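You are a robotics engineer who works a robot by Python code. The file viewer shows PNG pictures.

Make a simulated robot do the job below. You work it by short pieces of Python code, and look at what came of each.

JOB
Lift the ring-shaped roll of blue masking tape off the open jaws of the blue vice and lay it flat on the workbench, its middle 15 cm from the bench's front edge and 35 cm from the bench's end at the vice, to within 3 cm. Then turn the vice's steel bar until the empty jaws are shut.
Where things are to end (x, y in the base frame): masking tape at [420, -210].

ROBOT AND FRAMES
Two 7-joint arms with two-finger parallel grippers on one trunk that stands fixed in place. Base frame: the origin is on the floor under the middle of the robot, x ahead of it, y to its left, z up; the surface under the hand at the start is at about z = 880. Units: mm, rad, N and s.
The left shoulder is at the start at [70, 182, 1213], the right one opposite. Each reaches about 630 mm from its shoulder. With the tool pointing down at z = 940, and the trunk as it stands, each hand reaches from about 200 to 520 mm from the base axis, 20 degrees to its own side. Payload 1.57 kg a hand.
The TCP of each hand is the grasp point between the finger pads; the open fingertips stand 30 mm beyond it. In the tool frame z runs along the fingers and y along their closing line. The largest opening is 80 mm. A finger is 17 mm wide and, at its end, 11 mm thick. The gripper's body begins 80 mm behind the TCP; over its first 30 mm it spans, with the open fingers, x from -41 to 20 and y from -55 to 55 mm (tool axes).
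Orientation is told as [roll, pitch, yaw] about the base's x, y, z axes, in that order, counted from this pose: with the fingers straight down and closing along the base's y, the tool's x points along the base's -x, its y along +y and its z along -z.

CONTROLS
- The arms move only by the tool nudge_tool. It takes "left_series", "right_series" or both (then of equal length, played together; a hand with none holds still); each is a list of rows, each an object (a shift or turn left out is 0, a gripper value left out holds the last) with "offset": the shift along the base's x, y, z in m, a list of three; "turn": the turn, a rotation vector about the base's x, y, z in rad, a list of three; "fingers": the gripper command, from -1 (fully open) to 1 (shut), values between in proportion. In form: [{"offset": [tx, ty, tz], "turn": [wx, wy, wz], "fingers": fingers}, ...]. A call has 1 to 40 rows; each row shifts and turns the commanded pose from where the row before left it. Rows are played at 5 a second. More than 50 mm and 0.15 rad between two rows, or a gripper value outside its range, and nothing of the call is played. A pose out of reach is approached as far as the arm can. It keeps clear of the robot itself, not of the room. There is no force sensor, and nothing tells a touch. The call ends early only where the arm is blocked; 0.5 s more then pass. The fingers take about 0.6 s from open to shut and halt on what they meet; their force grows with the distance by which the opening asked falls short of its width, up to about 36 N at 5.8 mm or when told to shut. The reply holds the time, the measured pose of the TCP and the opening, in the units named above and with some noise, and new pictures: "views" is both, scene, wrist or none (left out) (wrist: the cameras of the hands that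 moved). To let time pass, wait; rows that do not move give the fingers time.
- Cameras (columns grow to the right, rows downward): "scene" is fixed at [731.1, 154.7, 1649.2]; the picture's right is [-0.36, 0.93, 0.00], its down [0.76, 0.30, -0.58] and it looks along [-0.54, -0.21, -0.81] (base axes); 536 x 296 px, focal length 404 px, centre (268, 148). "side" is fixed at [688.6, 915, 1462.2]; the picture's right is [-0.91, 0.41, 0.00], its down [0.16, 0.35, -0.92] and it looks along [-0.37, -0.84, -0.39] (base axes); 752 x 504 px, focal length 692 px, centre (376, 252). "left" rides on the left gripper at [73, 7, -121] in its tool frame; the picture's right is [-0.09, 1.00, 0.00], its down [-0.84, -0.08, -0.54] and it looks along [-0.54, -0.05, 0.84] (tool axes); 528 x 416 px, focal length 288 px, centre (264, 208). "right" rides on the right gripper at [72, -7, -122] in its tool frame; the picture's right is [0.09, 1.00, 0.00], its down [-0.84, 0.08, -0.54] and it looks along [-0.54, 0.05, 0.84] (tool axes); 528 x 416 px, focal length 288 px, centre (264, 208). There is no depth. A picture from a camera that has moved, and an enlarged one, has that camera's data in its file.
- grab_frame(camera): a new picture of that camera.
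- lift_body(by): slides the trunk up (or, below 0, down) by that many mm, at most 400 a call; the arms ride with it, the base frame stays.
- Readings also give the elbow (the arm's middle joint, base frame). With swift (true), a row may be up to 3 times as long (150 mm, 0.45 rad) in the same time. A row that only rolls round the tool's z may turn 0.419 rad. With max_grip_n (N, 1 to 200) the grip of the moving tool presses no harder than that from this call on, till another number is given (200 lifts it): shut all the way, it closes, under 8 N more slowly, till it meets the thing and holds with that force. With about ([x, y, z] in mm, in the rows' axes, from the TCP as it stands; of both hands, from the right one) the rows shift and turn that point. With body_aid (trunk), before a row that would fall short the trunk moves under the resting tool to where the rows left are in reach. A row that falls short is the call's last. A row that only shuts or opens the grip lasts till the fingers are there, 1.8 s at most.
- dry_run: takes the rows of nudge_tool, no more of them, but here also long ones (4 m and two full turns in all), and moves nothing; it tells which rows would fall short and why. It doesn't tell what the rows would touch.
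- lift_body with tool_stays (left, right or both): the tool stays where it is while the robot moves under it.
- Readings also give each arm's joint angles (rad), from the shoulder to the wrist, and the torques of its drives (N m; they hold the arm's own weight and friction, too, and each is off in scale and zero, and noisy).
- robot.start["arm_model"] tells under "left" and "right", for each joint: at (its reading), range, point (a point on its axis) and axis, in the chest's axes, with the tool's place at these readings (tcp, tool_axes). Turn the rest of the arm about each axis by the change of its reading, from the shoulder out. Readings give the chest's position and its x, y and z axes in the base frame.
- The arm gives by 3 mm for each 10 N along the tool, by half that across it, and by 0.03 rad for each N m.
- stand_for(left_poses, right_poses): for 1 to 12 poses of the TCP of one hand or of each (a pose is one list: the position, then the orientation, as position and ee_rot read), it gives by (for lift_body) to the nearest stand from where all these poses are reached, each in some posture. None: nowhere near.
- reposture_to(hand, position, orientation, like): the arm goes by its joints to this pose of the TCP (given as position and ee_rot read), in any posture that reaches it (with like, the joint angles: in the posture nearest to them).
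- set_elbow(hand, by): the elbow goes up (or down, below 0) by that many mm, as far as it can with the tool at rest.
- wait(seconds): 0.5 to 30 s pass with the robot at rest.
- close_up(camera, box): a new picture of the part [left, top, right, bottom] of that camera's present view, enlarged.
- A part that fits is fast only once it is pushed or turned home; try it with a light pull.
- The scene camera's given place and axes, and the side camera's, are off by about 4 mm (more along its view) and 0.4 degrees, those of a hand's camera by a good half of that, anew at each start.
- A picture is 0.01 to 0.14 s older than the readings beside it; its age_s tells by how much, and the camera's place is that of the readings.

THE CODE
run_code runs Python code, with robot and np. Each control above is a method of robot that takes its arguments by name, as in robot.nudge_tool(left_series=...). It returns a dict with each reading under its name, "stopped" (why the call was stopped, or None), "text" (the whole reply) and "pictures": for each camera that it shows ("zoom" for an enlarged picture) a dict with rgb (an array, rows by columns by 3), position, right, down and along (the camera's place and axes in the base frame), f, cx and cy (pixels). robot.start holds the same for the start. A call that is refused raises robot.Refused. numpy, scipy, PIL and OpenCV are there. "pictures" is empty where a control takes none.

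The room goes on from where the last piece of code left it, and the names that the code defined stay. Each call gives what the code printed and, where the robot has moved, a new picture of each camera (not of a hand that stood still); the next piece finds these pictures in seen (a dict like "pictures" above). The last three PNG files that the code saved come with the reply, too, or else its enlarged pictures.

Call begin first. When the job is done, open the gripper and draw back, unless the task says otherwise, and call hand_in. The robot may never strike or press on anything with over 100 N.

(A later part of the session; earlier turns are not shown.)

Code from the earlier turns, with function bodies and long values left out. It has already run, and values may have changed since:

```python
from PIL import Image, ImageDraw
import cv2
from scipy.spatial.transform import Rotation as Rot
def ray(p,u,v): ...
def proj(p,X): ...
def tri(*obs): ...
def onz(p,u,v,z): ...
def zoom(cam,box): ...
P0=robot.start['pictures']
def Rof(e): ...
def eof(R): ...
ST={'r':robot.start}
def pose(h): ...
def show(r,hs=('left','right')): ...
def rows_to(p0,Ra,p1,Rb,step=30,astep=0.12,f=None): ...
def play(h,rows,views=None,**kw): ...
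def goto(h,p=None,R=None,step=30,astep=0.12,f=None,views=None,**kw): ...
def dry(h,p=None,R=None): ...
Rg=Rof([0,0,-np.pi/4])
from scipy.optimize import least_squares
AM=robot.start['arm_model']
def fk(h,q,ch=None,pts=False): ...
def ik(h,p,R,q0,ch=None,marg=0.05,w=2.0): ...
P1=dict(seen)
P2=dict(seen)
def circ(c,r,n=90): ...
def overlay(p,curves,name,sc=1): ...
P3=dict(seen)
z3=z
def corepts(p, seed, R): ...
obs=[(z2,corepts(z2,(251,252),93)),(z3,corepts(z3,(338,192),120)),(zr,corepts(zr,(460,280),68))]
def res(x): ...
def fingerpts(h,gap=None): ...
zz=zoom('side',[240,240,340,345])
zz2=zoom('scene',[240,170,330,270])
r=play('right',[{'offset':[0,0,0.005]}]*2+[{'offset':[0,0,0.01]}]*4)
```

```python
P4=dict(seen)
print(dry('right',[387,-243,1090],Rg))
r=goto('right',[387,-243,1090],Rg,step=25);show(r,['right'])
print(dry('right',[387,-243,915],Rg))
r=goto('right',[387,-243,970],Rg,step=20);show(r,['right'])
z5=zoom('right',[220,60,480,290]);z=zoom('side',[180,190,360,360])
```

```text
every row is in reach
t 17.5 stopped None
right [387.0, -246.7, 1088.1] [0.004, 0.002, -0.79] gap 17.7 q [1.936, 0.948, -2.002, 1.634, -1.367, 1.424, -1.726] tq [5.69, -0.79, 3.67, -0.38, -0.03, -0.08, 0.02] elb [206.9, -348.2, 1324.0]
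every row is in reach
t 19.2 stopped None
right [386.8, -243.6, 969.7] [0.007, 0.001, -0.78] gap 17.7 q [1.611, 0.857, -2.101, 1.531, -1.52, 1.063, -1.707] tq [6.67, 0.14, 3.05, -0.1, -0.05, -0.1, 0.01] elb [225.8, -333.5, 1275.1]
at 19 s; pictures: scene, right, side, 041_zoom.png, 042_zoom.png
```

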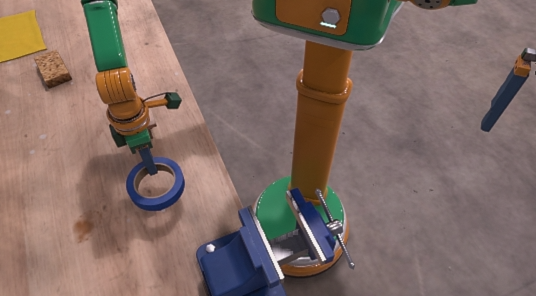

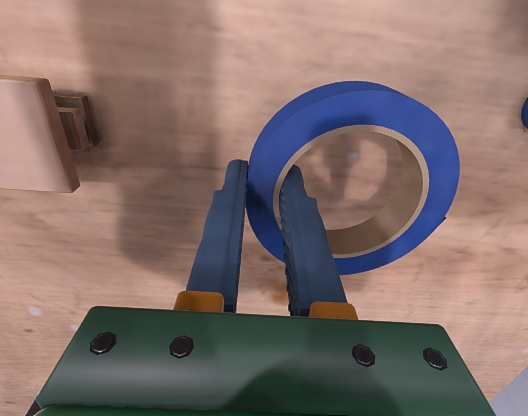

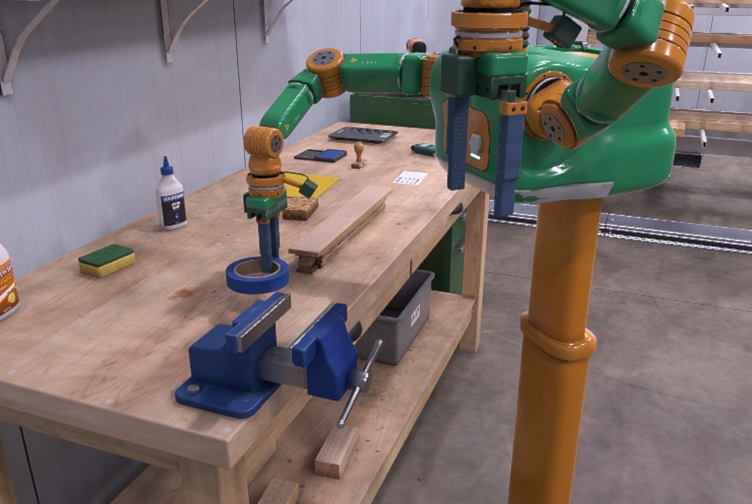

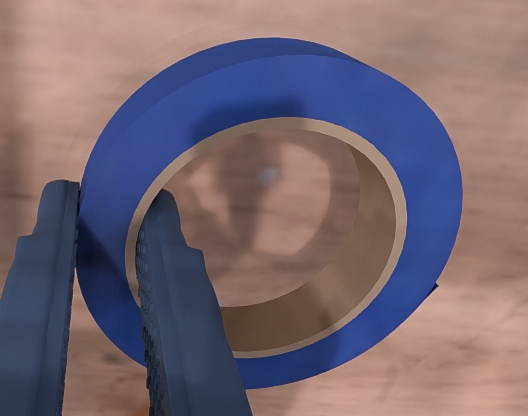

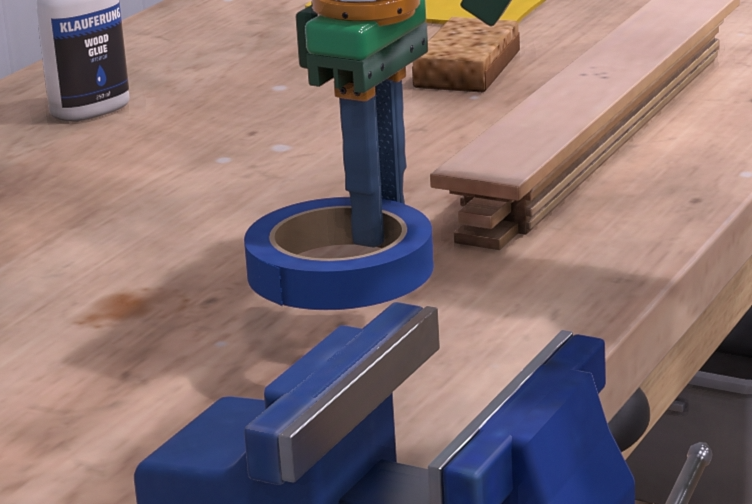

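```python
P5=dict(seen)
print('spot',tri((P0['right'],247.5,104.5),(P5['right'],351.5,157.5)))
print('spot2',tri((P1['right'],20,59.5),(P5['right'],35.5,312)))
pts=corepts(z5,(265,238),130);print(len(pts))
def fitring(obs,c0,rad):
    def res(x):
        n=Rot.from_rotvec([x[3],x[4],0]).apply([0,0,1]);o=[]
        for p,pts in obs:
            for u,v in pts:
                a,d=ray(p,u,v);X=a+d*((x[:3]-a)@n)/(d@n);o.append(np.linalg.norm(X-x[:3])-rad)
        return np.array(o)
    s=least_squares(res,[*c0,0,0],loss='soft_l1',f_scale=0.3);return s.x,np.std(s.fun)
print(fitring([(z5,pts)],[420,-210,958],41.0))
print(fitring([obs[1]],[453,70,1028],41.0))
print(fitring([obs[0]],[453,70,1028],41.0))
```

```text
spot (array([ 449.571, -200.11 ,  870.704]), array([0.156, 0.156]))
spot2 (array([ 403.043, -559.374,  886.393]), array([22.775, 22.775]))
48
(array([ 423.2  , -212.534,  958.692,   -0.002,   -0.005]), np.float64(0.04387742959886682))
(array([ 453.369,   70.798, 1028.604,   -0.007,    0.001]), np.float64(0.03712163426550887))
(array([ 453.595,   68.766, 1028.073,   -0.005,    0.003]), np.float64(0.03979719519540554))
at 19 s; pictures: none, as the robot has not moved
```

```python
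from scipy.ndimage import map_coordinates, gaussian_filter
def sample(p,X):
    uv=proj(p,X.reshape(-1,3));g=p['rgb'].astype(float).mean(2)
    return map_coordinates(g,[uv[:,1]-.5,uv[:,0]-.5],order=1,cval=np.nan).reshape(X.shape[:2])
def sweep(pa,pb,xr,yr):
    xs,ys=np.meshgrid(np.arange(*xr,1.),np.arange(*yr,1.));out=[]
    for zz in np.arange(865,900,1.):
        X=np.stack([xs,ys,0*xs+zz],-1);a=sample(pa,X);b=sample(pb,X)
        a=gaussian_filter(a,1.5)-gaussian_filter(a,6);b=gaussian_filter(b,1.5)-gaussian_filter(b,6);m=np.isfinite(a+b)
        out.append((np.corrcoef(a[m],b[m])[0,1] if m.sum()>100 else -1,zz))
    return max(out)
for pa,pb in ((P0,P4),(P0,P2),(P1,P2),(P1,P4),(P0,P3)):
    print(sweep(pa['right'],pb['right'],(340,430),(-260,-130)))
print(tri((P0['right'],247.5,104.5),(z,221,344)))
print('stain',tri((P0['right'],157,152),(P4['right'],146,300)))
```

```text
(np.float64(0.5880355155134755), np.float64(880.0))
(np.float64(0.18839506021955288), np.float64(881.0))
(np.float64(0.21005930515114365), np.float64(879.0))
(np.float64(0.6569543997713194), np.float64(878.0))
(np.float64(0.6339594281946592), np.float64(880.0))
(array([ 473.171, -207.473,  885.629]), array([27.438, 27.438]))
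stain (array([ 545.192, -344.777,  865.97 ]), array([4.424, 4.424]))
at 19 s; pictures: none, as the robot has not moved
```

```python
r=goto('right',[384,-241.2,925],None,step=12);show(r,['right'])
p,_=pose('right')
r=goto('right',[384,-241.2,915.0],None,step=3);show(r,['right'])
z6=zoom('right',[220,60,480,290]);z=zoom('side',[200,240,330,350])
print(fitring([(z6,corepts(z6,(265,238),130))],[420,-210,905],41.0))
```

```text
t 20.3 stopped None
right [385.3, -238.4, 926.5] [0.002, 0.002, -0.779] gap 17.7 q [1.468, 0.773, -2.107, 1.408, -1.546, 0.956, -1.714] tq [6.8, 0.79, 2.98, -0.12, -0.07, -0.12, 0.03] elb [238.5, -320.1, 1251.1]
t 21.5 stopped None
right [385.4, -242.3, 915.5] [0.004, 0.002, -0.779] gap 17.7 q [1.429, 0.766, -2.108, 1.374, -1.552, 0.925, -1.731] tq [6.61, 0.65, 2.85, 0.05, -0.03, -0.11, 0.02] elb [236.1, -321.9, 1246.2]
(array([ 420.645, -211.319,  903.455,   -0.007,    0.002]), np.float64(0.032298691220452036))
at 21 s; pictures: scene, right, side, 046_zoom.png, 047_zoom.png
```

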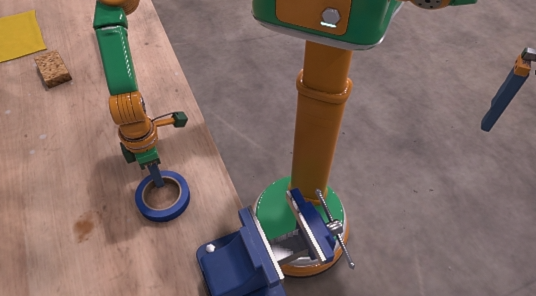

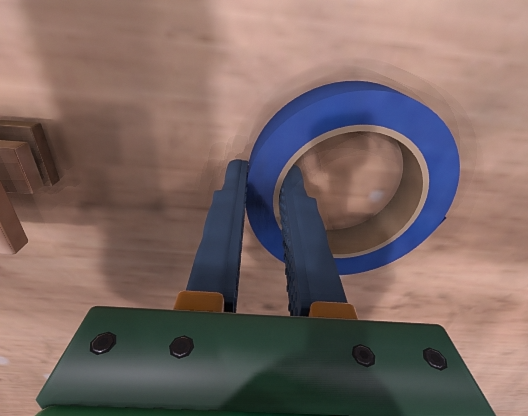

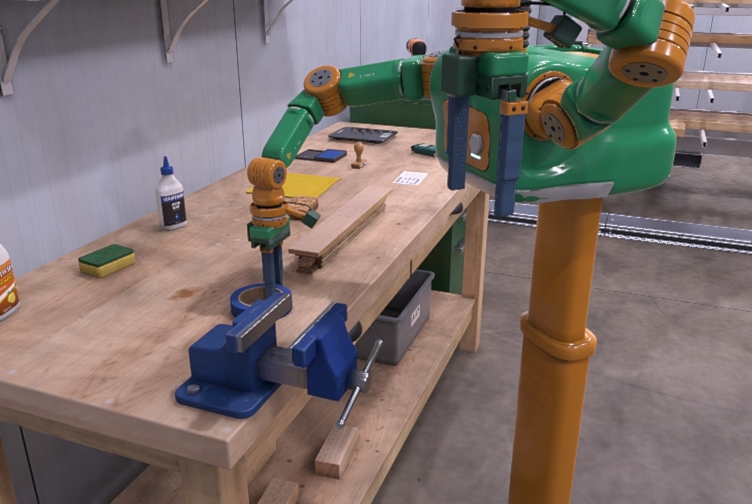

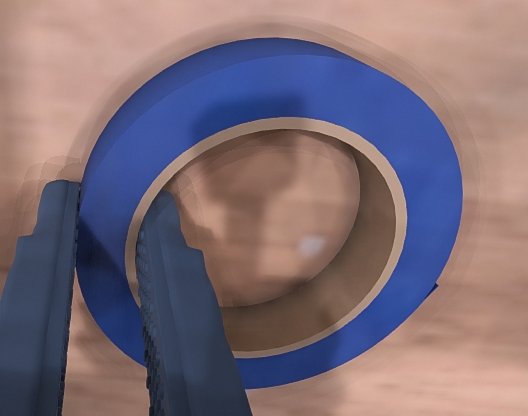

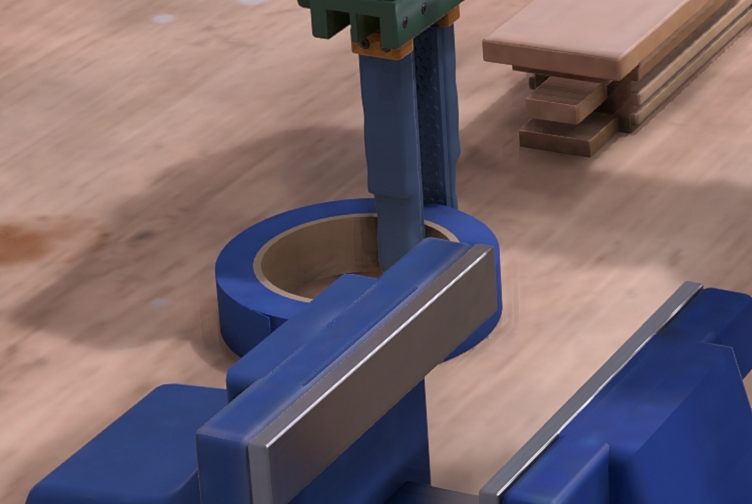

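```python
r=play('right',[{'offset':[0,0,-0.0015]},{}]);show(r,['right'])
r=play('right',[{'fingers':0.45},{'fingers':0.2},{'fingers':-0.1},{}]);show(r,['right'])
z7=zoom('right',[220,60,480,290])
print(fitring([(z7,corepts(z7,(265,238),130))],[420,-210,905],41.0))
r=play('right',[{'offset':[0,0,0.01]}]*4+[{'offset':[0,0,0.025]}]*4);show(r,['right'])
```

```text
t 22.1 stopped None
right [384.3, -240.9, 915.6] [0.004, 0.002, -0.779] gap 17.7 q [1.426, 0.763, -2.107, 1.37, -1.55, 0.923, -1.731] tq [6.36, 0.08, 2.73, -0.41, -0.01, 0.06, 0.04] elb [237.5, -319.6, 1246.0]
t 23.7 stopped None
right [383.8, -242.0, 914.9] [0.007, 0.0, -0.781] gap 44.4 q [1.424, 0.766, -2.107, 1.372, -1.555, 0.916, -1.731] tq [5.82, -0.13, 2.69, 0.17, -0.08, -0.02, 0.04] elb [234.2, -319.3, 1246.5]
(array([ 419.915, -211.847,  903.211,   -0.006,    0.002]), np.float64(0.03204284336831668))
t 25.8 stopped None
right [382.8, -241.7, 1051.9] [0.002, -0.002, -0.78] gap 44.4 q [1.824, 0.941, -2.03, 1.669, -1.447, 1.302, -1.682] tq [5.25, -1.0, 3.19, -0.52, 0.03, 0.04, -0.06] elb [211.3, -343.8, 1313.8]
at 26 s; pictures: scene, right, side, 051_zoom.png
```

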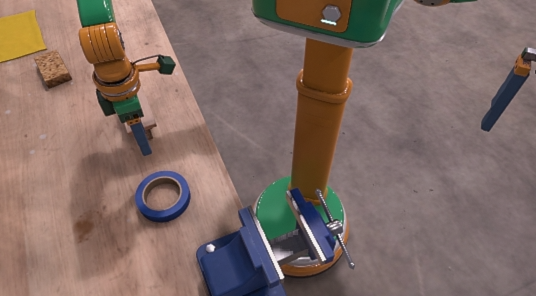

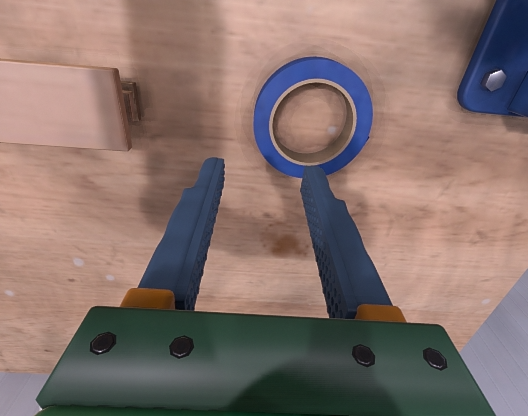

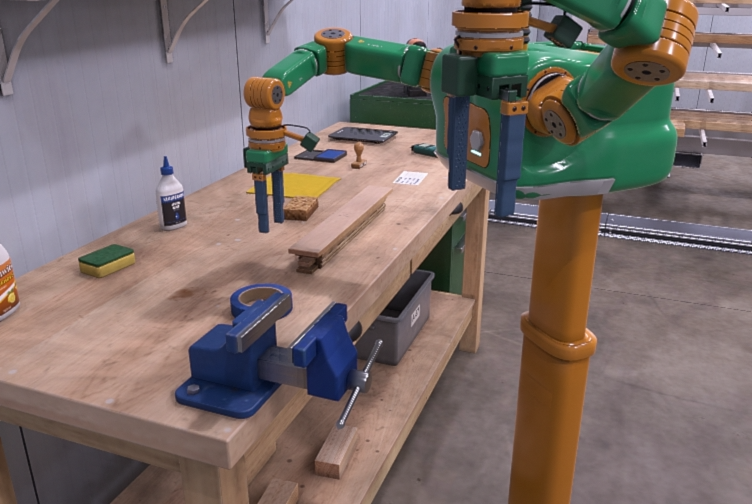

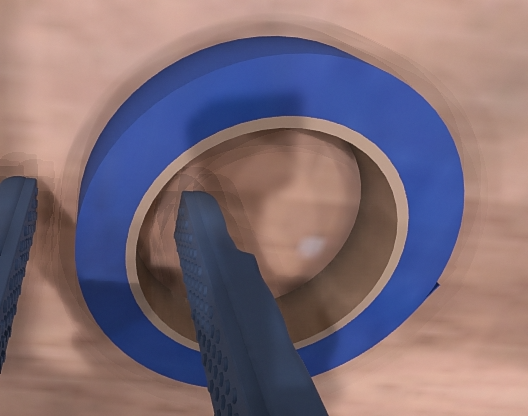

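```python
ang=np.radians(45.8)
A=np.array([np.sin(ang),-np.cos(ang),0]);T=np.array([np.cos(ang),np.sin(ang),0]);Z=np.array([0,0,1.])
HUB=np.array([375,151,926.])
def Rax(roll,A=A):
    # tool z along A, tool x (camera side) up at roll 0; roll>0 = clockwise seen from the robot
    x=Z;y=np.cross(A,x);return Rot.from_rotvec(A*roll).as_matrix()@np.stack([x,y,A],1)
rng=np.random.default_rng(0)
rg=np.array(AM['left']['range'])
for cz in (1280,1212,1150,1100,1050):
    ch=np.array([2.3,0.6,cz]);sol=[]
    for k in range(14):
        q,e=ik('left',HUB-20*A,Rax(0),rng.uniform(rg[:,0],rg[:,1]),ch,w=0.01)
        if e<1:
            X,R,P=fk('left',q,ch,True);sol.append((q.round(2).tolist(),P[3].round(0).tolist()))
    print(cz)
    for s_ in sorted(sol):print('  ',s_)
```

```text
1280
   ([-0.04, 0.38, -0.06, 0.83, 2.45, -1.2, 0.77], [82.0, 262.0, 1076.0])
   ([-0.01, 0.2, 0.38, 0.83, -1.17, 1.36, -2.25], [87.0, 233.0, 1067.0])
   ([0.04, 0.1, 0.62, 0.83, -1.41, 1.47, -2.22], [95.0, 218.0, 1065.0])
   ([0.11, 0.03, 0.87, 0.83, -1.67, 1.58, -2.21], [107.0, 205.0, 1065.0])
   ([0.17, 0.68, -1.03, 0.83, -2.81, -1.13, 0.36], [110.0, 305.0, 1103.0])
   ([0.39, 0.73, -1.6, 0.83, -2.33, -1.23, 0.18], [136.0, 311.0, 1115.0])
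   ([0.48, 0.72, -1.81, 0.83, -2.17, -1.29, 0.14], [146.0, 310.0, 1119.0])
   ([0.54, -0.04, 1.97, 0.83, -2.81, 1.95, -2.51], [174.0, 194.0, 1088.0])
1212
   ([-0.3, 0.55, -0.05, 1.45, -0.62, 0.88, -2.14], [35.0, 296.0, 1027.0])
   ([-0.28, 0.33, 0.21, 1.45, -1.0, 1.05, -1.94], [33.0, 257.0, 1008.0])
   ([-0.25, 0.23, 0.32, 1.45, -1.13, 1.15, -1.88], [36.0, 240.0, 1002.0])
   ([-0.25, 0.75, -0.32, 1.45, -0.21, 0.79, -2.41], [48.0, 326.0, 1047.0])
   ([-0.25, 0.76, -0.33, 1.45, -0.19, 0.79, -2.42], [49.0, 327.0, 1048.0])
   ([-0.07, -0.08, 0.75, 1.45, -1.57, 1.52, -1.79], [70.0, 181.0, 992.0])
   ([0.16, -0.25, 1.13, 1.45, 1.24, -1.83, 1.3], [113.0, 149.0, 999.0])
   ([0.75, 1.05, -2.0, 1.45, -2.05, -1.12, -0.07], [148.0, 361.0, 1113.0])
   ([1.05, 0.91, -2.52, 1.45, -1.77, -1.34, -0.15], [186.0, 346.0, 1124.0])
1150
   ([-0.42, 0.54, 0.16, 1.81, 2.26, -0.79, 1.38], [13.0, 297.0, 971.0])
   ([-0.3, 1.11, -0.44, 1.81, -2.81, -0.6, 0.44], [56.0, 373.0, 1042.0])
   ([0.89, 1.3, -1.97, 1.81, -2.08, -0.92, -0.09], [125.0, 387.0, 1094.0])
   ([1.17, 1.25, -2.31, 1.81, -1.97, -1.01, -0.14], [141.0, 384.0, 1102.0])
1100
   ([-0.53, 1.24, -0.15, 2.04, 0.45, 0.49, -2.7], [50.0, 388.0, 1024.0])
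   ([-0.51, 0.74, 0.19, 2.04, 2.37, -0.59, 1.49], [10.0, 333.0, 951.0])
   ([-0.44, 0.52, 0.31, 2.04, 2.06, -0.79, 1.72], [8.0, 297.0, 923.0])
   ([-0.38, 1.38, -0.39, 2.04, 0.75, 0.58, -2.95], [69.0, 395.0, 1045.0])
   ([-0.38, 1.38, -0.39, 2.04, 0.75, 0.58, -2.95], [69.0, 395.0, 1045.0])
   ([-0.27, 0.15, 0.53, 2.04, 1.73, -1.2, 1.89], [30.0, 226.0, 888.0])
   ([0.16, -0.3, 1.01, 2.04, -1.79, 1.86, -1.27], [114.0, 136.0, 890.0])
   ([0.24, -0.34, 1.1, 2.04, 1.29, -1.96, 1.84], [129.0, 128.0, 896.0])
   ([0.36, 1.48, -1.22, 2.04, -2.18, -0.7, 0.02], [90.0, 398.0, 1064.0])
   ([1.12, 1.48, -2.03, 2.04, -2.09, -0.76, -0.04], [101.0, 398.0, 1073.0])
1050
   ([-1.1, 1.4, 0.48, 2.22, -2.39, -0.46, 0.31], [53.0, 399.0, 1020.0])
   ([-0.8, 1.21, 0.31, 2.22, 0.2, 0.35, -2.33], [32.0, 389.0, 985.0])
   ([-0.73, 1.12, 0.3, 2.22, -0.12, 0.35, -2.04], [25.0, 382.0, 969.0])
   ([-0.45, 0.6, 0.4, 2.22, -1.18, 0.74, -1.12], [12.0, 314.0, 883.0])
   ([-0.36, 0.44, 0.46, 2.22, -1.32, 0.92, -1.04], [19.0, 285.0, 862.0])
   ([-0.32, 0.37, 0.5, 2.22, 1.77, -1.0, 2.13], [25.0, 271.0, 854.0])
   ([-0.27, 0.29, 0.53, 2.22, 1.73, -1.09, 2.15], [32.0, 256.0, 846.0])
   ([-0.22, 0.21, 0.58, 2.22, 1.68, -1.2, 2.16], [41.0, 240.0, 840.0])
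   ([1.79, 1.69, -2.45, 2.22, -2.27, -0.51, 0.21], [61.0, 401.0, 1030.0])
   ([1.87, 1.7, -2.52, 2.22, 0.85, 0.49, -2.91], [59.0, 401.0, 1028.0])
at 26 s; pictures: none, as the robot has not moved
```

```python
r=goto('right',[385,-200,1200],Rg,step=30,f=-1);show(r,['right'])
print(r['chest position'])
r=robot.lift_body(by=1200-r['chest position'][2]);ST['r']=r;show(r);print(r['chest position'])
ch=np.array(r['chest position'])
qs=np.array([0.2,1.05,-1.2,1.45,0.64,0.9,-2.0])
for d in (110,60,20,-20,-55):
    q,e=ik('left',HUB-d*A,Rax(-np.pi/2),qs,ch,w=0.5);print(d,q,round(e,2),fk('left',q,ch,True)[2][3])
pm=np.array([300,330,1030.])
qm,e=ik('left',pm,Rax(-np.pi/2),qs,ch,w=0.5);print('mid',qm,e)
qc=np.array(r['left_joint angles'])
for t in np.linspace(0,1,8):
    X,R,P=fk('left',qc+(qm-qc)*t,ch,True);print(X,R[:,2],P[3],P[5])
```

```text
t 27.6 stopped None
right [387.5, -200.3, 1201.6] [0.001, -0.002, -0.78] gap 79.9 q [2.115, 0.756, -1.817, 1.496, -1.194, 1.733, -1.639] tq [5.53, -0.76, 3.18, -0.55, 0.02, -0.06, 0.0] elb [221.3, -314.5, 1369.2]
[3.2, 0.6, 1287.3]
t 29.3 stopped None
left [319.2, 339.7, 1184.2] [-0.001, 0.001, 0.0] gap 79.9 q [2.714, 1.047, -2.292, 1.391, -1.131, 1.974, -2.904] tq [3.53, -3.23, 2.4, -1.06, -0.06, -0.09, 0.03] elb [137.1, 362.1, 1307.4]
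right [386.3, -200.4, 1116.1] [0.002, -0.002, -0.78] gap 79.9 q [2.138, 0.75, -1.855, 1.496, -1.175, 1.712, -1.648] tq [5.3, -0.49, 2.74, -0.49, -0.08, -0.08, 0.05] elb [220.6, -315.8, 1288.0]
[2.9, 0.9, 1200.9]
110 [ 0.07   1.28  -1.309  1.458  0.732  1.215 -1.458] 0.0 [  80.851  385.716 1117.955]
60 [ 0.173  1.2   -1.282  1.521  0.736  1.021 -1.466] 0.0 [  92.533  378.472 1104.122]
20 [ 0.262  1.111 -1.275  1.529  0.743  0.884 -1.471] 0.0 [ 105.611  368.845 1090.14 ]
-20 [ 0.355  1.003 -1.279  1.499  0.754  0.769 -1.475] 0.0 [ 122.308  355.271 1075.805]
-55 [ 0.436  0.897 -1.291  1.443  0.764  0.688 -1.475] 0.0 [ 139.484  339.838 1064.435]
mid [ 0.121  1.679 -1.297  1.411  0.754  1.482 -1.101] 0.0017067608807797862
[ 315.594  340.463 1185.443] [ 0.002 -0.001 -1.   ] [ 133.981  363.348 1307.261] [ 315.228  340.728 1395.446]
[ 304.113  280.753 1122.146] [-0.233 -0.362 -0.903] [ 155.622  372.976 1267.892] [ 353.015  356.88  1311.658]
[ 282.026  234.464 1091.262] [-0.376 -0.673 -0.637] [ 158.144  381.494 1228.288] [ 360.865  375.864 1225.022]
[ 269.122  209.9   1083.154] [-0.343 -0.89  -0.301] [ 144.815  388.757 1196.64 ] [ 341.124  396.799 1146.287]
[ 271.455  210.588 1081.252] [-0.137 -0.99  -0.015] [ 122.092  394.608 1178.51 ] [ 300.165  418.595 1084.427]
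[ 283.272  234.997 1073.035] [ 0.17  -0.976  0.134] [  98.053  398.889 1175.699] [ 247.511  440.011 1044.901]
[ 294.908  277.472 1054.939] [ 0.48  -0.868  0.127] [  80.482  401.446 1185.943] [ 194.033  459.727 1028.318]
[ 300.     329.999 1029.999] [ 0.717 -0.697 -0.   ] [  75.     402.136 1203.527] [ 149.446  476.406 1030.098]
at 29 s; pictures: scene, right, left, side
```

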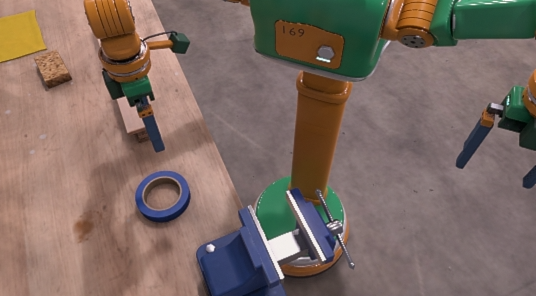

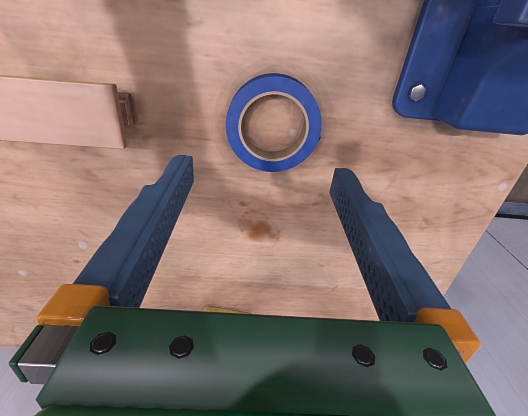

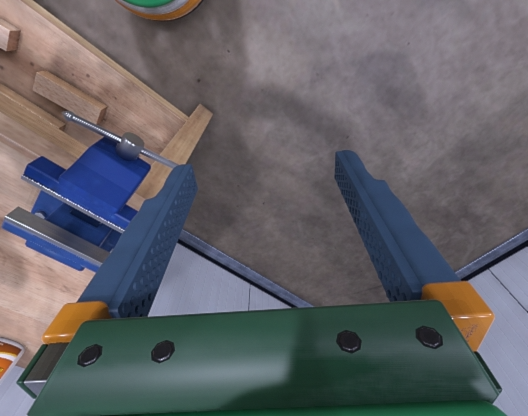

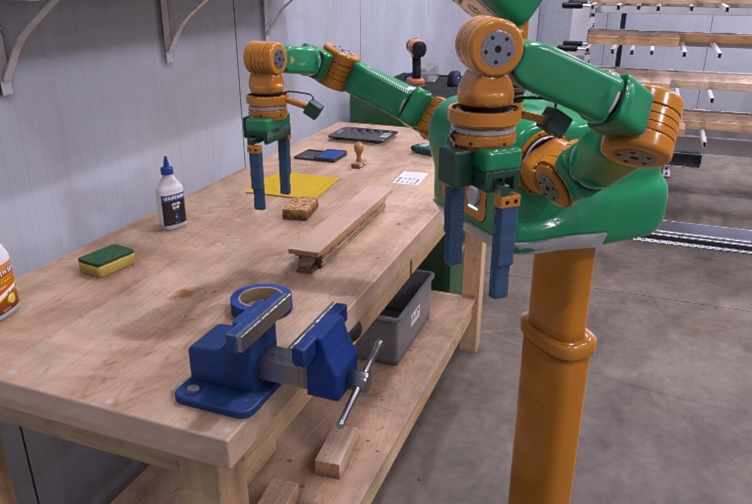

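```python
P6=dict(seen)
r=robot.reposture_to(hand='left',position=pm.tolist(),orientation=eof(Rax(-np.pi/2)).tolist(),like=qm.tolist());ST['r']=r;show(r)
print(pose('left'))
```

```text
t 33.5 stopped None
left [300.0, 331.0, 1029.9] [1.577, 0.0, -2.343] gap 79.9 q [0.265, 1.681, -1.435, 1.412, 0.74, 1.487, -1.1] tq [2.21, 4.99, 1.7, -1.08, 0.35, 0.79, -0.05] elb [71.9, 401.9, 1203.4]
right [387.2, -199.9, 1115.0] [0.001, -0.002, -0.78] gap 79.9 q [2.136, 0.749, -1.857, 1.494, -1.176, 1.71, -1.648] tq [5.25, -1.09, 3.12, -0.85, 0.0, -0.03, -0.04] elb [222.0, -317.0, 1288.7]
(array([ 300. ,  331. , 1029.9]), array([[ 0.698, -0.004,  0.716],
       [ 0.716,  0.004, -0.698],
       [ 0.   ,  1.   ,  0.006]]))
at 33 s; pictures: scene, left, side
```

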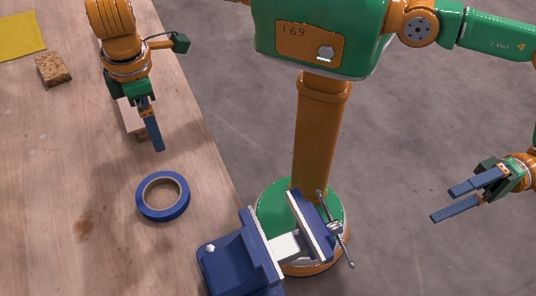

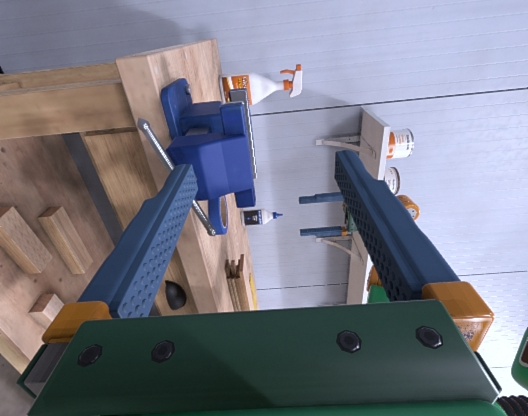

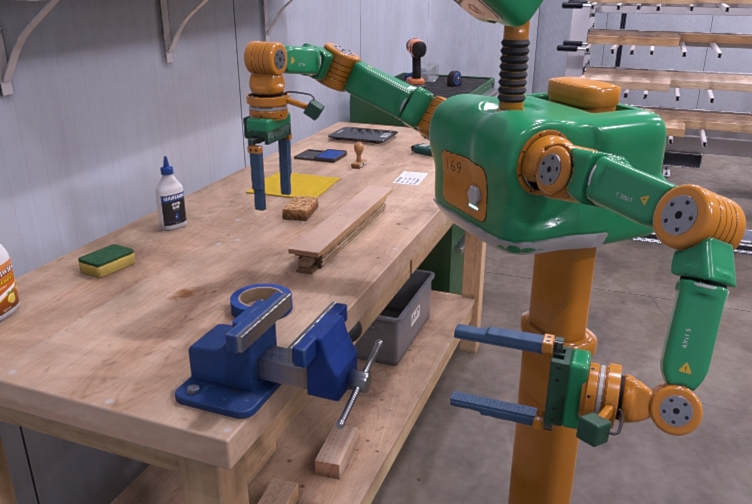

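```python
print(dry('left',HUB-90*A,Rax(-np.pi/2)))
r=goto('left',HUB-90*A,Rax(-np.pi/2),step=20);show(r,['left'])
La=robot.grab_frame(camera='left')['pictures']['left'];za=zoom('left',[160,40,380,260])
def roll(d,step=0.3,**kw):
    p,R=pose('left');n=int(np.ceil(abs(d)/step))
    return play('left',[{'turn':(R[:,2]*d/n).tolist()}]*n,**kw)
print(robot.dry_run(left_series=[{'turn':(-A*0.15).tolist()}]*21)['text'])
```

```text
every row is in reach
t 35.5 stopped None
left [309.7, 211.0, 926.2] [1.568, -0.004, -2.34] gap 79.9 q [0.209, 1.271, -1.443, 1.511, 0.791, 1.161, -1.508] tq [2.33, 4.31, 1.63, 0.29, -0.06, 0.79, -0.01] elb [91.2, 386.3, 1116.2]
every row is in reach
at 35 s; pictures: scene, left, side, 062_zoom.png
```

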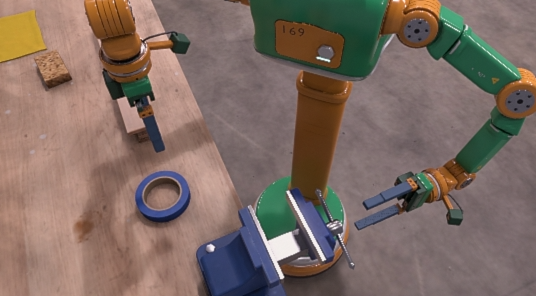

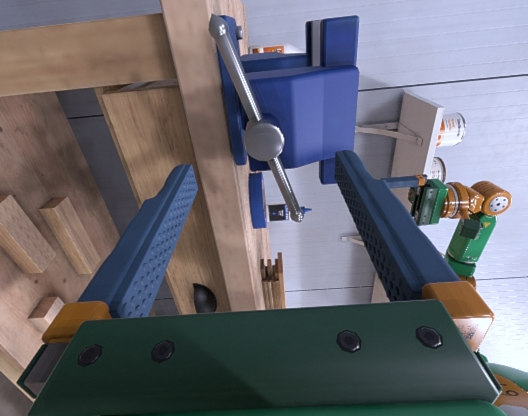

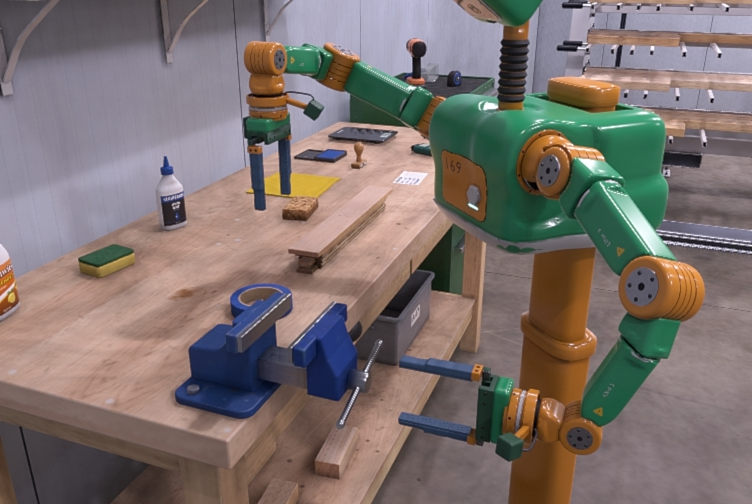

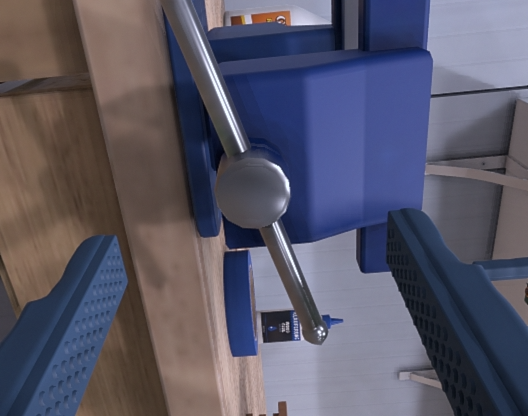

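```python
za=zoom('left',[130,0,410,240])
r=roll(-np.pi/2);show(r,['left']);Lb=robot.grab_frame(camera='left')['pictures']['left'];zb=zoom('left',[110,10,410,250])
r=roll(-np.pi/2);show(r,['left']);Lc=robot.grab_frame(camera='left')['pictures']['left'];zc2=zoom('left',[130,0,410,240])
```

```text
t 37.1 stopped None
left [309.8, 211.1, 926.2] [-0.888, -1.567, 0.115] gap 79.9 q [0.304, 1.272, -1.562, 1.51, 0.824, 1.182, 0.047] tq [1.92, 4.28, 1.57, 0.62, 0.06, 0.84, 0.02] elb [94.2, 385.7, 1119.0]
t 38.7 stopped None
left [309.9, 210.6, 926.2] [-1.565, 0.006, 0.797] gap 79.9 q [0.452, 1.271, -1.751, 1.513, 0.88, 1.211, 1.588] tq [2.2, 3.96, 1.49, 0.16, -0.01, 0.88, 0.05] elb [103.9, 382.3, 1121.6]
at 39 s; pictures: scene, left, side, 065_zoom.png, 068_zoom.png, 071_zoom.png
```

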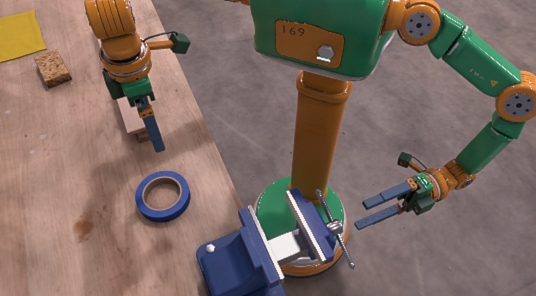

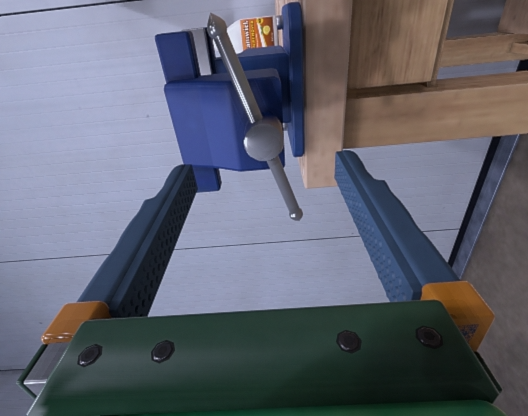

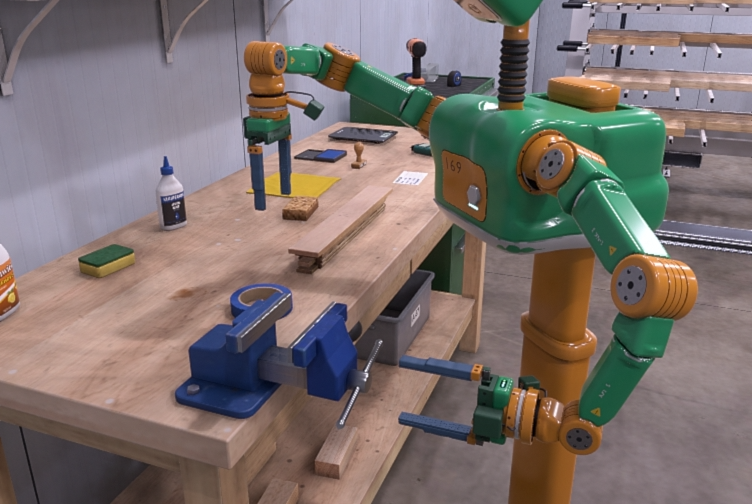

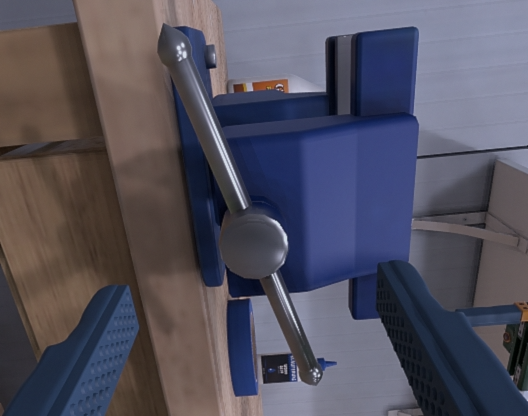

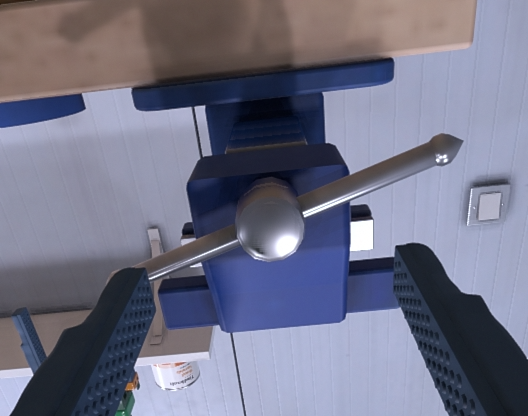

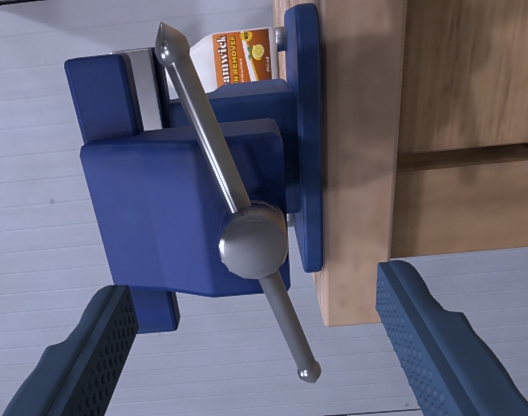

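```python
hf=tri((za,254,247),(zb,271,229),(zc2,252,248));print('hub face',hf)
tB=tri((za,165,24),(zb,462,141),(zc2,311,383));print('tipB',tB)
tA=tri((za,315,385),(zc2,162,22));print('tipA',tA)
mid=(tA[0]+tB[0])/2;print('mid',mid,'len',np.linalg.norm(tA[0]-tB[0]))
d=tB[0]-tA[0];print('bar dir',d/np.linalg.norm(d),'A comp',d@A,'angle',np.degrees(np.arctan2(d@Z,d@T)))
def loc(X):X=np.array(X)-HUB;return np.array([X@A,X@T,X@Z])
print('hub face',loc(hf[0]),'mid',loc(mid))
c1=tri((za,415,116),(zb,345,320),(zc2,112,287));print('jaw top corner',c1,loc(c1[0]))
c2=tri((zb,192,178),(zc2,279,131));print('front low corner',c2,loc(c2[0]))
c3=tri((za,302,131),(zc2,210,295));print('front upper corner',c3,loc(c3[0]))
c4=tri((za,302,290),(zc2,172,141));print('front upper corner',c4,loc(c4[0]))
```

```text
hub face (array([365.942, 156.482, 927.001]), array([0.267, 0.552, 0.422]))
tipB (array([431.943, 204.603, 902.32 ]), array([0.212, 0.954, 1.121]))
tipA (array([317.158,  91.828, 951.604]), array([0.143, 0.143]))
mid [374.55  148.215 926.962] len 168.2937636257504
bar dir [ 0.682  0.67  -0.293] A comp 3.667527575264227 angle -17.03275923775682
hub face [-10.315  -2.385   1.001] mid [ 1.619 -2.31   0.962]
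jaw top corner (array([ 431.568,  143.297, 1006.867]), array([1.486, 0.283, 1.603])) [45.925 33.915 80.867]
front low corner (array([368.226, 102.112, 912.27 ]), array([0.536, 0.536])) [ 29.227 -39.771 -13.73 ]
front upper corner (array([418.912, 157.071, 951.852]), array([0.564, 0.564])) [27.248 34.966 25.852]
front upper corner (array([363.436, 106.013, 953.363]), array([5.259, 5.259])) [ 23.073 -40.314  27.363]
at 39 s; pictures: none, as the robot has not moved
```

```python
HUB=HUB+1.5*A-2.4*T+1.0*Z
ang=np.radians(45.3)
A=np.array([np.sin(ang),-np.cos(ang),0]);T=np.array([np.cos(ang),np.sin(ang),0])
def Rax(roll):
    x=Z;y=np.cross(A,x);return Rot.from_rotvec(A*roll).as_matrix()@np.stack([x,y,A],1)
t_=dry('right',[375,-5,1110],Rg);print(t_)
if t_.startswith('every'):
    r=goto('right',[375,-5,1110],Rg,step=30);show(r,['right'])
TH=np.radians(-17-50-180)
r=goto('left',HUB-50*A,Rax(TH),step=15);show(r,['left']);print(loc(pose('left')[0]))
r=goto('left',HUB-18*A,Rax(TH),step=8);show(r,['left']);print(loc(pose('left')[0]))
z=zoom('side',[260,300,440,440]);z=zoom('scene',[270,170,400,296])
```

```text
every row is in reach
t 40.5 stopped None
right [375.7, -6.5, 1111.0] [-0.004, -0.005, -0.791] gap 79.9 q [2.075, 0.082, -1.768, 1.222, -1.052, 1.613, -1.251] tq [5.42, 1.14, 3.19, -1.2, -0.04, -0.01, -0.03] elb [265.7, -178.4, 1302.6]
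t 41.8 stopped None
left [339.2, 182.4, 929.6] [-1.57, -0.405, 0.796] gap 79.9 q [0.471, 1.213, -1.655, 1.576, 0.901, 1.052, 1.152] tq [3.12, 3.52, 2.07, 0.84, -0.04, 0.79, 0.05] elb [115.9, 379.9, 1111.8]
[-49.054  -0.476   2.6  ]
t 42.9 stopped None
left [361.2, 160.2, 924.7] [-1.576, -0.4, 0.788] gap 79.9 q [0.511, 1.121, -1.625, 1.543, 0.915, 0.969, 1.155] tq [3.02, 3.32, 2.17, 0.93, 0.06, 0.81, -0.01] elb [124.6, 368.5, 1097.8]
[-17.801  -0.781  -2.3  ]
at 43 s; pictures: scene, right, left, side, 077_zoom.png, 078_zoom.png
```

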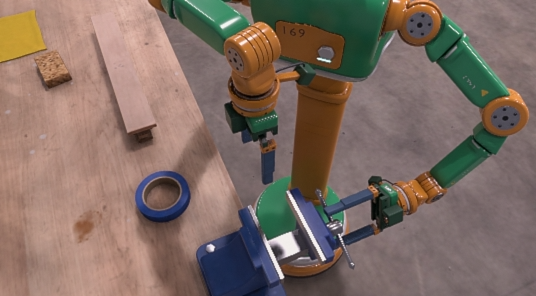

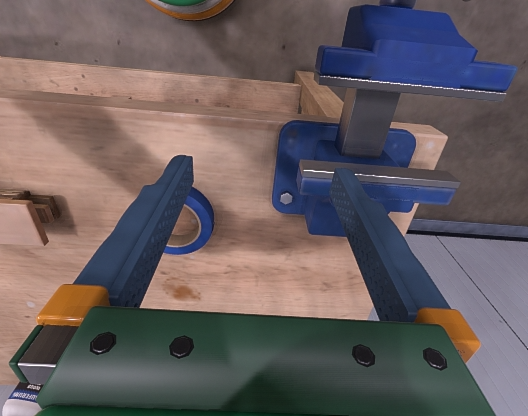

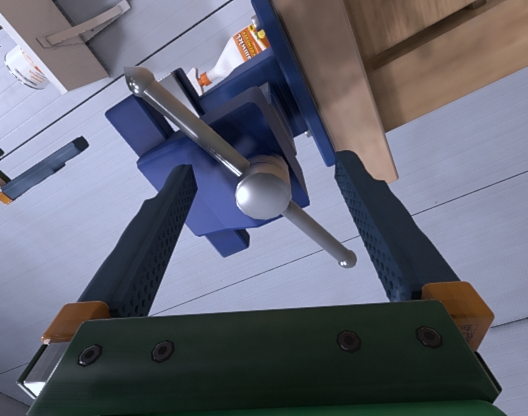

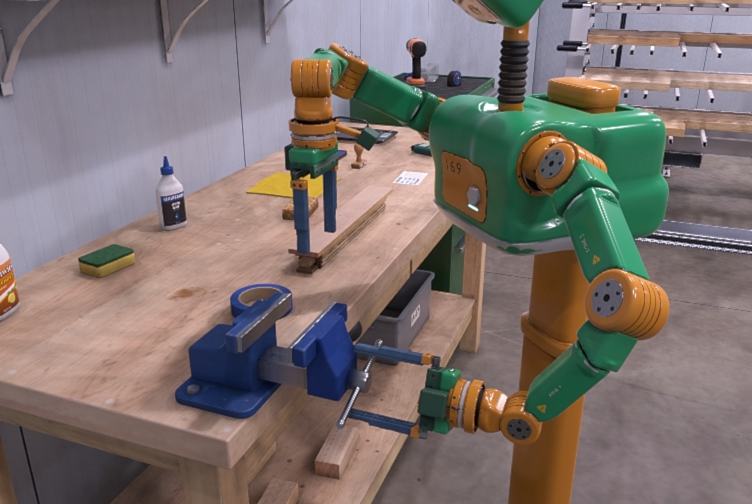

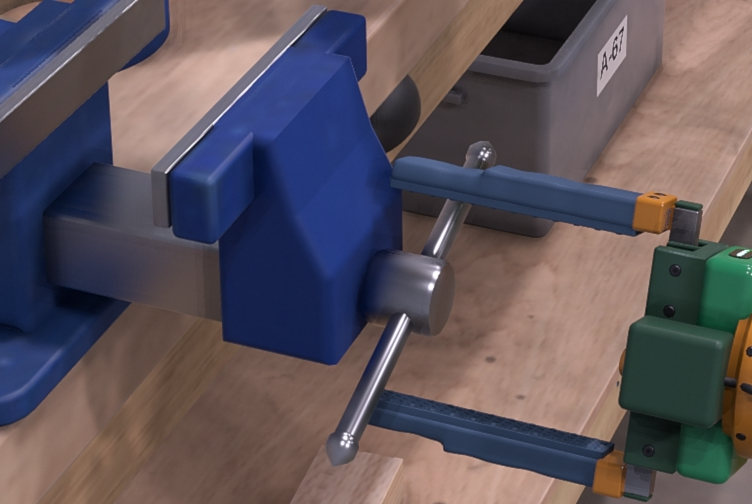

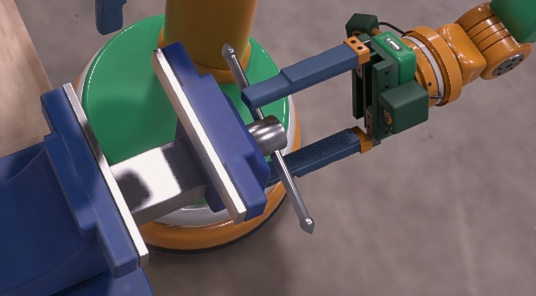

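```python
def topview(p,name=None,zz=1005,sc=5,tr=(-90,90),ar=(10,160)):
    ts,as_=np.meshgrid(np.arange(*tr,1/sc),np.arange(*ar,1/sc))
    X=HUB[None,None]+ts[...,None]*T+as_[...,None]*A;X[...,2]=zz
    uv=proj(p,X.reshape(-1,3)).reshape(*ts.shape,2).astype(np.float32)-.5
    im=cv2.remap(p['rgb'],uv[...,0],uv[...,1],cv2.INTER_CUBIC)
    if name:
        I=Image.fromarray(im);d=ImageDraw.Draw(I)
        for a in range(ar[0],ar[1],10):d.line([0,(a-ar[0])*sc,25,(a-ar[0])*sc],fill=(255,255,0));d.text((28,(a-ar[0])*sc-5),str(a),fill=(255,255,0))
        I.save(name)
    return im
def theta():
    p,R=pose('left');x=R[:,0];th=np.arctan2(-x@T,x@Z);q7=ST['r']['left_joint angles'][6]
    return th+2*np.pi*np.round((-q7-np.pi-th)/(2*np.pi))
J0=zoom('right',[290,0,528,220]);topview(J0,'a.png')
print(np.degrees(theta()))
play('left',[{'offset':[0,0,0.0015]}])
for k in range(3):
    r=play('left',[{'turn':(A*np.radians(30)/4).tolist()}]*4);print(np.degrees(theta()),loc(pose('left')[0]),r['left_joint torques'],r['left_finger_gap'])
J1=zoom('right',[290,0,528,220]);topview(J1,'b.png')
```

```text
-247.08161689635745
-217.1732894428502 [-17.737  -2.125  -0.8  ] [3.12, 3.09, 2.11, 0.94, 0.01, 0.84, 0.07] 79.9
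-187.03499254595056 [-19.143  -0.42   -2.6  ] [2.19, 3.02, 1.68, -0.14, 0.13, 0.51, -0.06] 79.9
-157.09335782750708 [-18.573   0.425  -2.   ] [3.4, 3.67, 2.42, 0.64, 0.13, 0.97, -0.04] 79.9
at 47 s; pictures: scene, left, side, a.png, b.png
```

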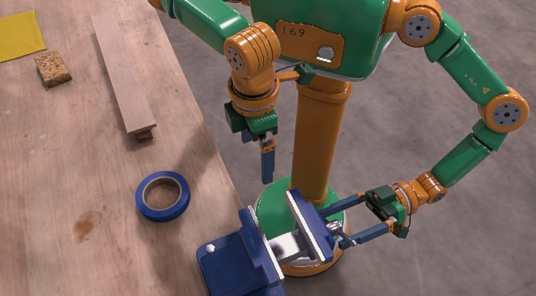

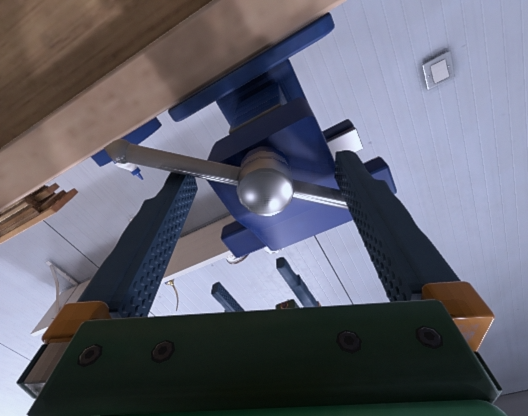

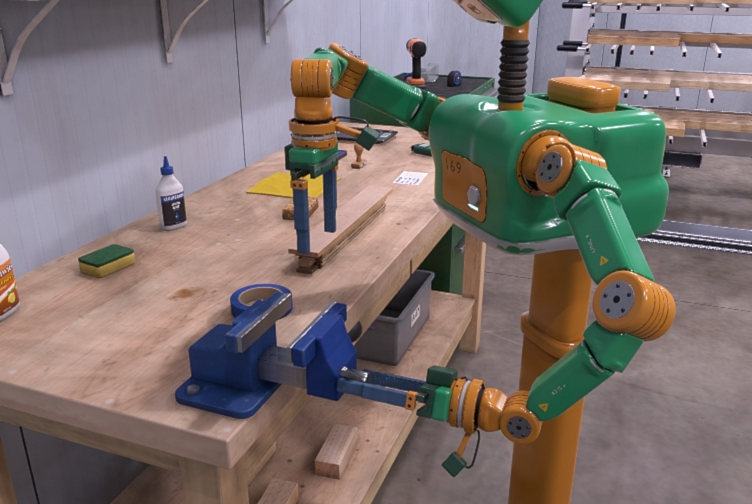

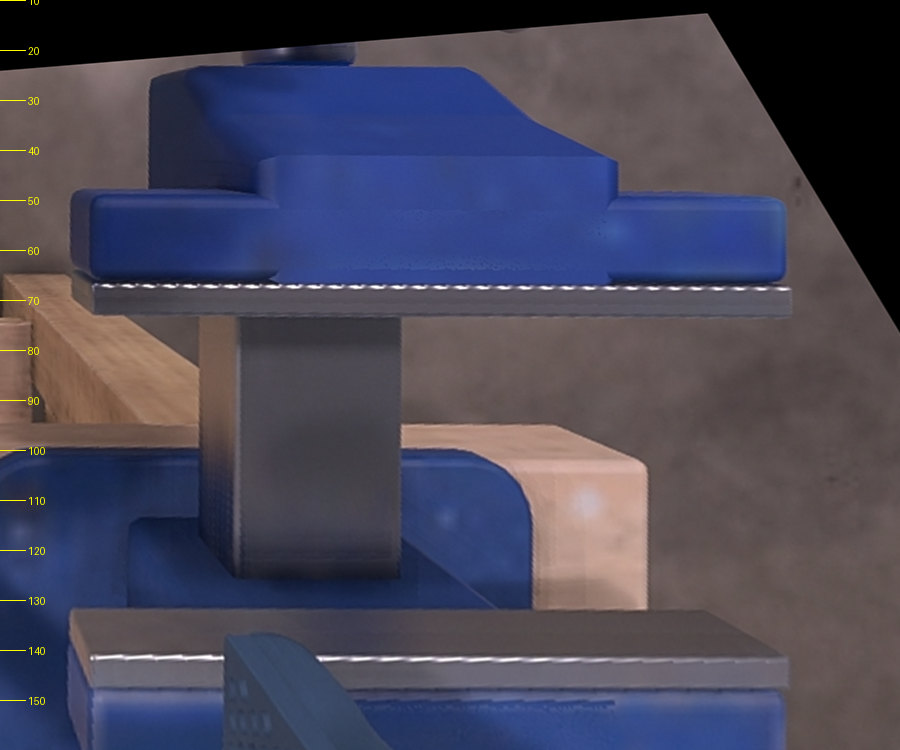

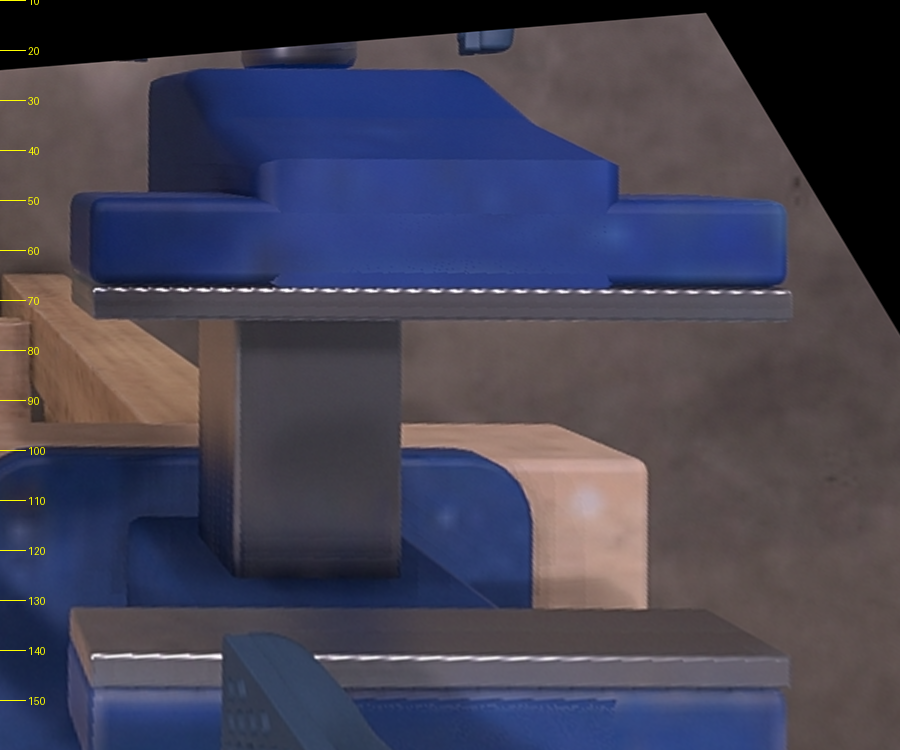

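```python
def jaw(p=None):
    p=zoom('right',[290,0,528,220]) if p is None else p
    im=topview(p).astype(float);b=im[...,2]-im[...,0];out=[]
    for t0,t1 in ((-66,-50),(48,64)):
        s=b[:,int((t0+90)*5):int((t1+90)*5)].mean(1);a=10+np.arange(len(s))/5
        m=s>28
        # first long blue run = wing of the moving jaw; its far edge meets the steel plate
        i=np.where(m&(a>44))[0][0];j=i
        while m[j]:j+=1
        out.append(a[j-1]+0.2*(s[j-1]-28)/(s[j-1]-s[j]))
    return np.array(out)
j0=jaw(J0);print(j0,jaw(J1))
def rollrows(d,step=0.3):
    n=int(np.ceil(abs(d)/step));return [{'turn':(A*d/n).tolist()} for i in range(n)]
def offrows(v,n):return [{'offset':(np.array(v)/1000/n).tolist()} for i in range(n)]
def stat(tag=''):
    r=ST['r'];p,R=pose('left');print(tag,'t',r['time_s'],'th %.1f'%np.degrees(theta()),loc(p).round(1),'tilt',np.array([R[:,2]@T,R[:,2]@Z]),'tq',r['left_joint torques'],'q',r['left_joint angles'])
r=play('left',rollrows(np.radians(121.5),0.2));stat();print(jaw()-j0)
E1=robot.grab_frame(camera='left')['pictures']['left']
r=play('left',rollrows(np.radians(-15))+[{}]+offrows(-28*A,2)+[{}]+rollrows(np.radians(-196.5),0.35));stat();print(jaw()-j0)
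REF=robot.grab_frame(camera='left')['pictures']['left']
Image.fromarray(E1['rgb']).save('a.png')
```

```text
[65.773 66.524] [66.475 67.182]
 t 49.8 th -35.3 [-18.7  -0.1  -1.6] tilt [-0.    -0.003] tq [1.78, 3.12, 2.0, 0.65, -0.01, 0.55, -0.06] q [0.122, 1.091, -1.079, 1.555, 0.628, 0.824, -2.367]
[2.52  2.344]
 t 53.2 th -247.2 [-46.7  -0.8  -0.5] tilt [0.001 0.007] tq [2.35, 2.84, 1.77, 0.48, 0.01, 0.95, 0.0] q [0.429, 1.182, -1.599, 1.541, 0.874, 1.047, 1.178]
[4.293 4.007]
at 53 s; pictures: scene, left, side, a.png
```

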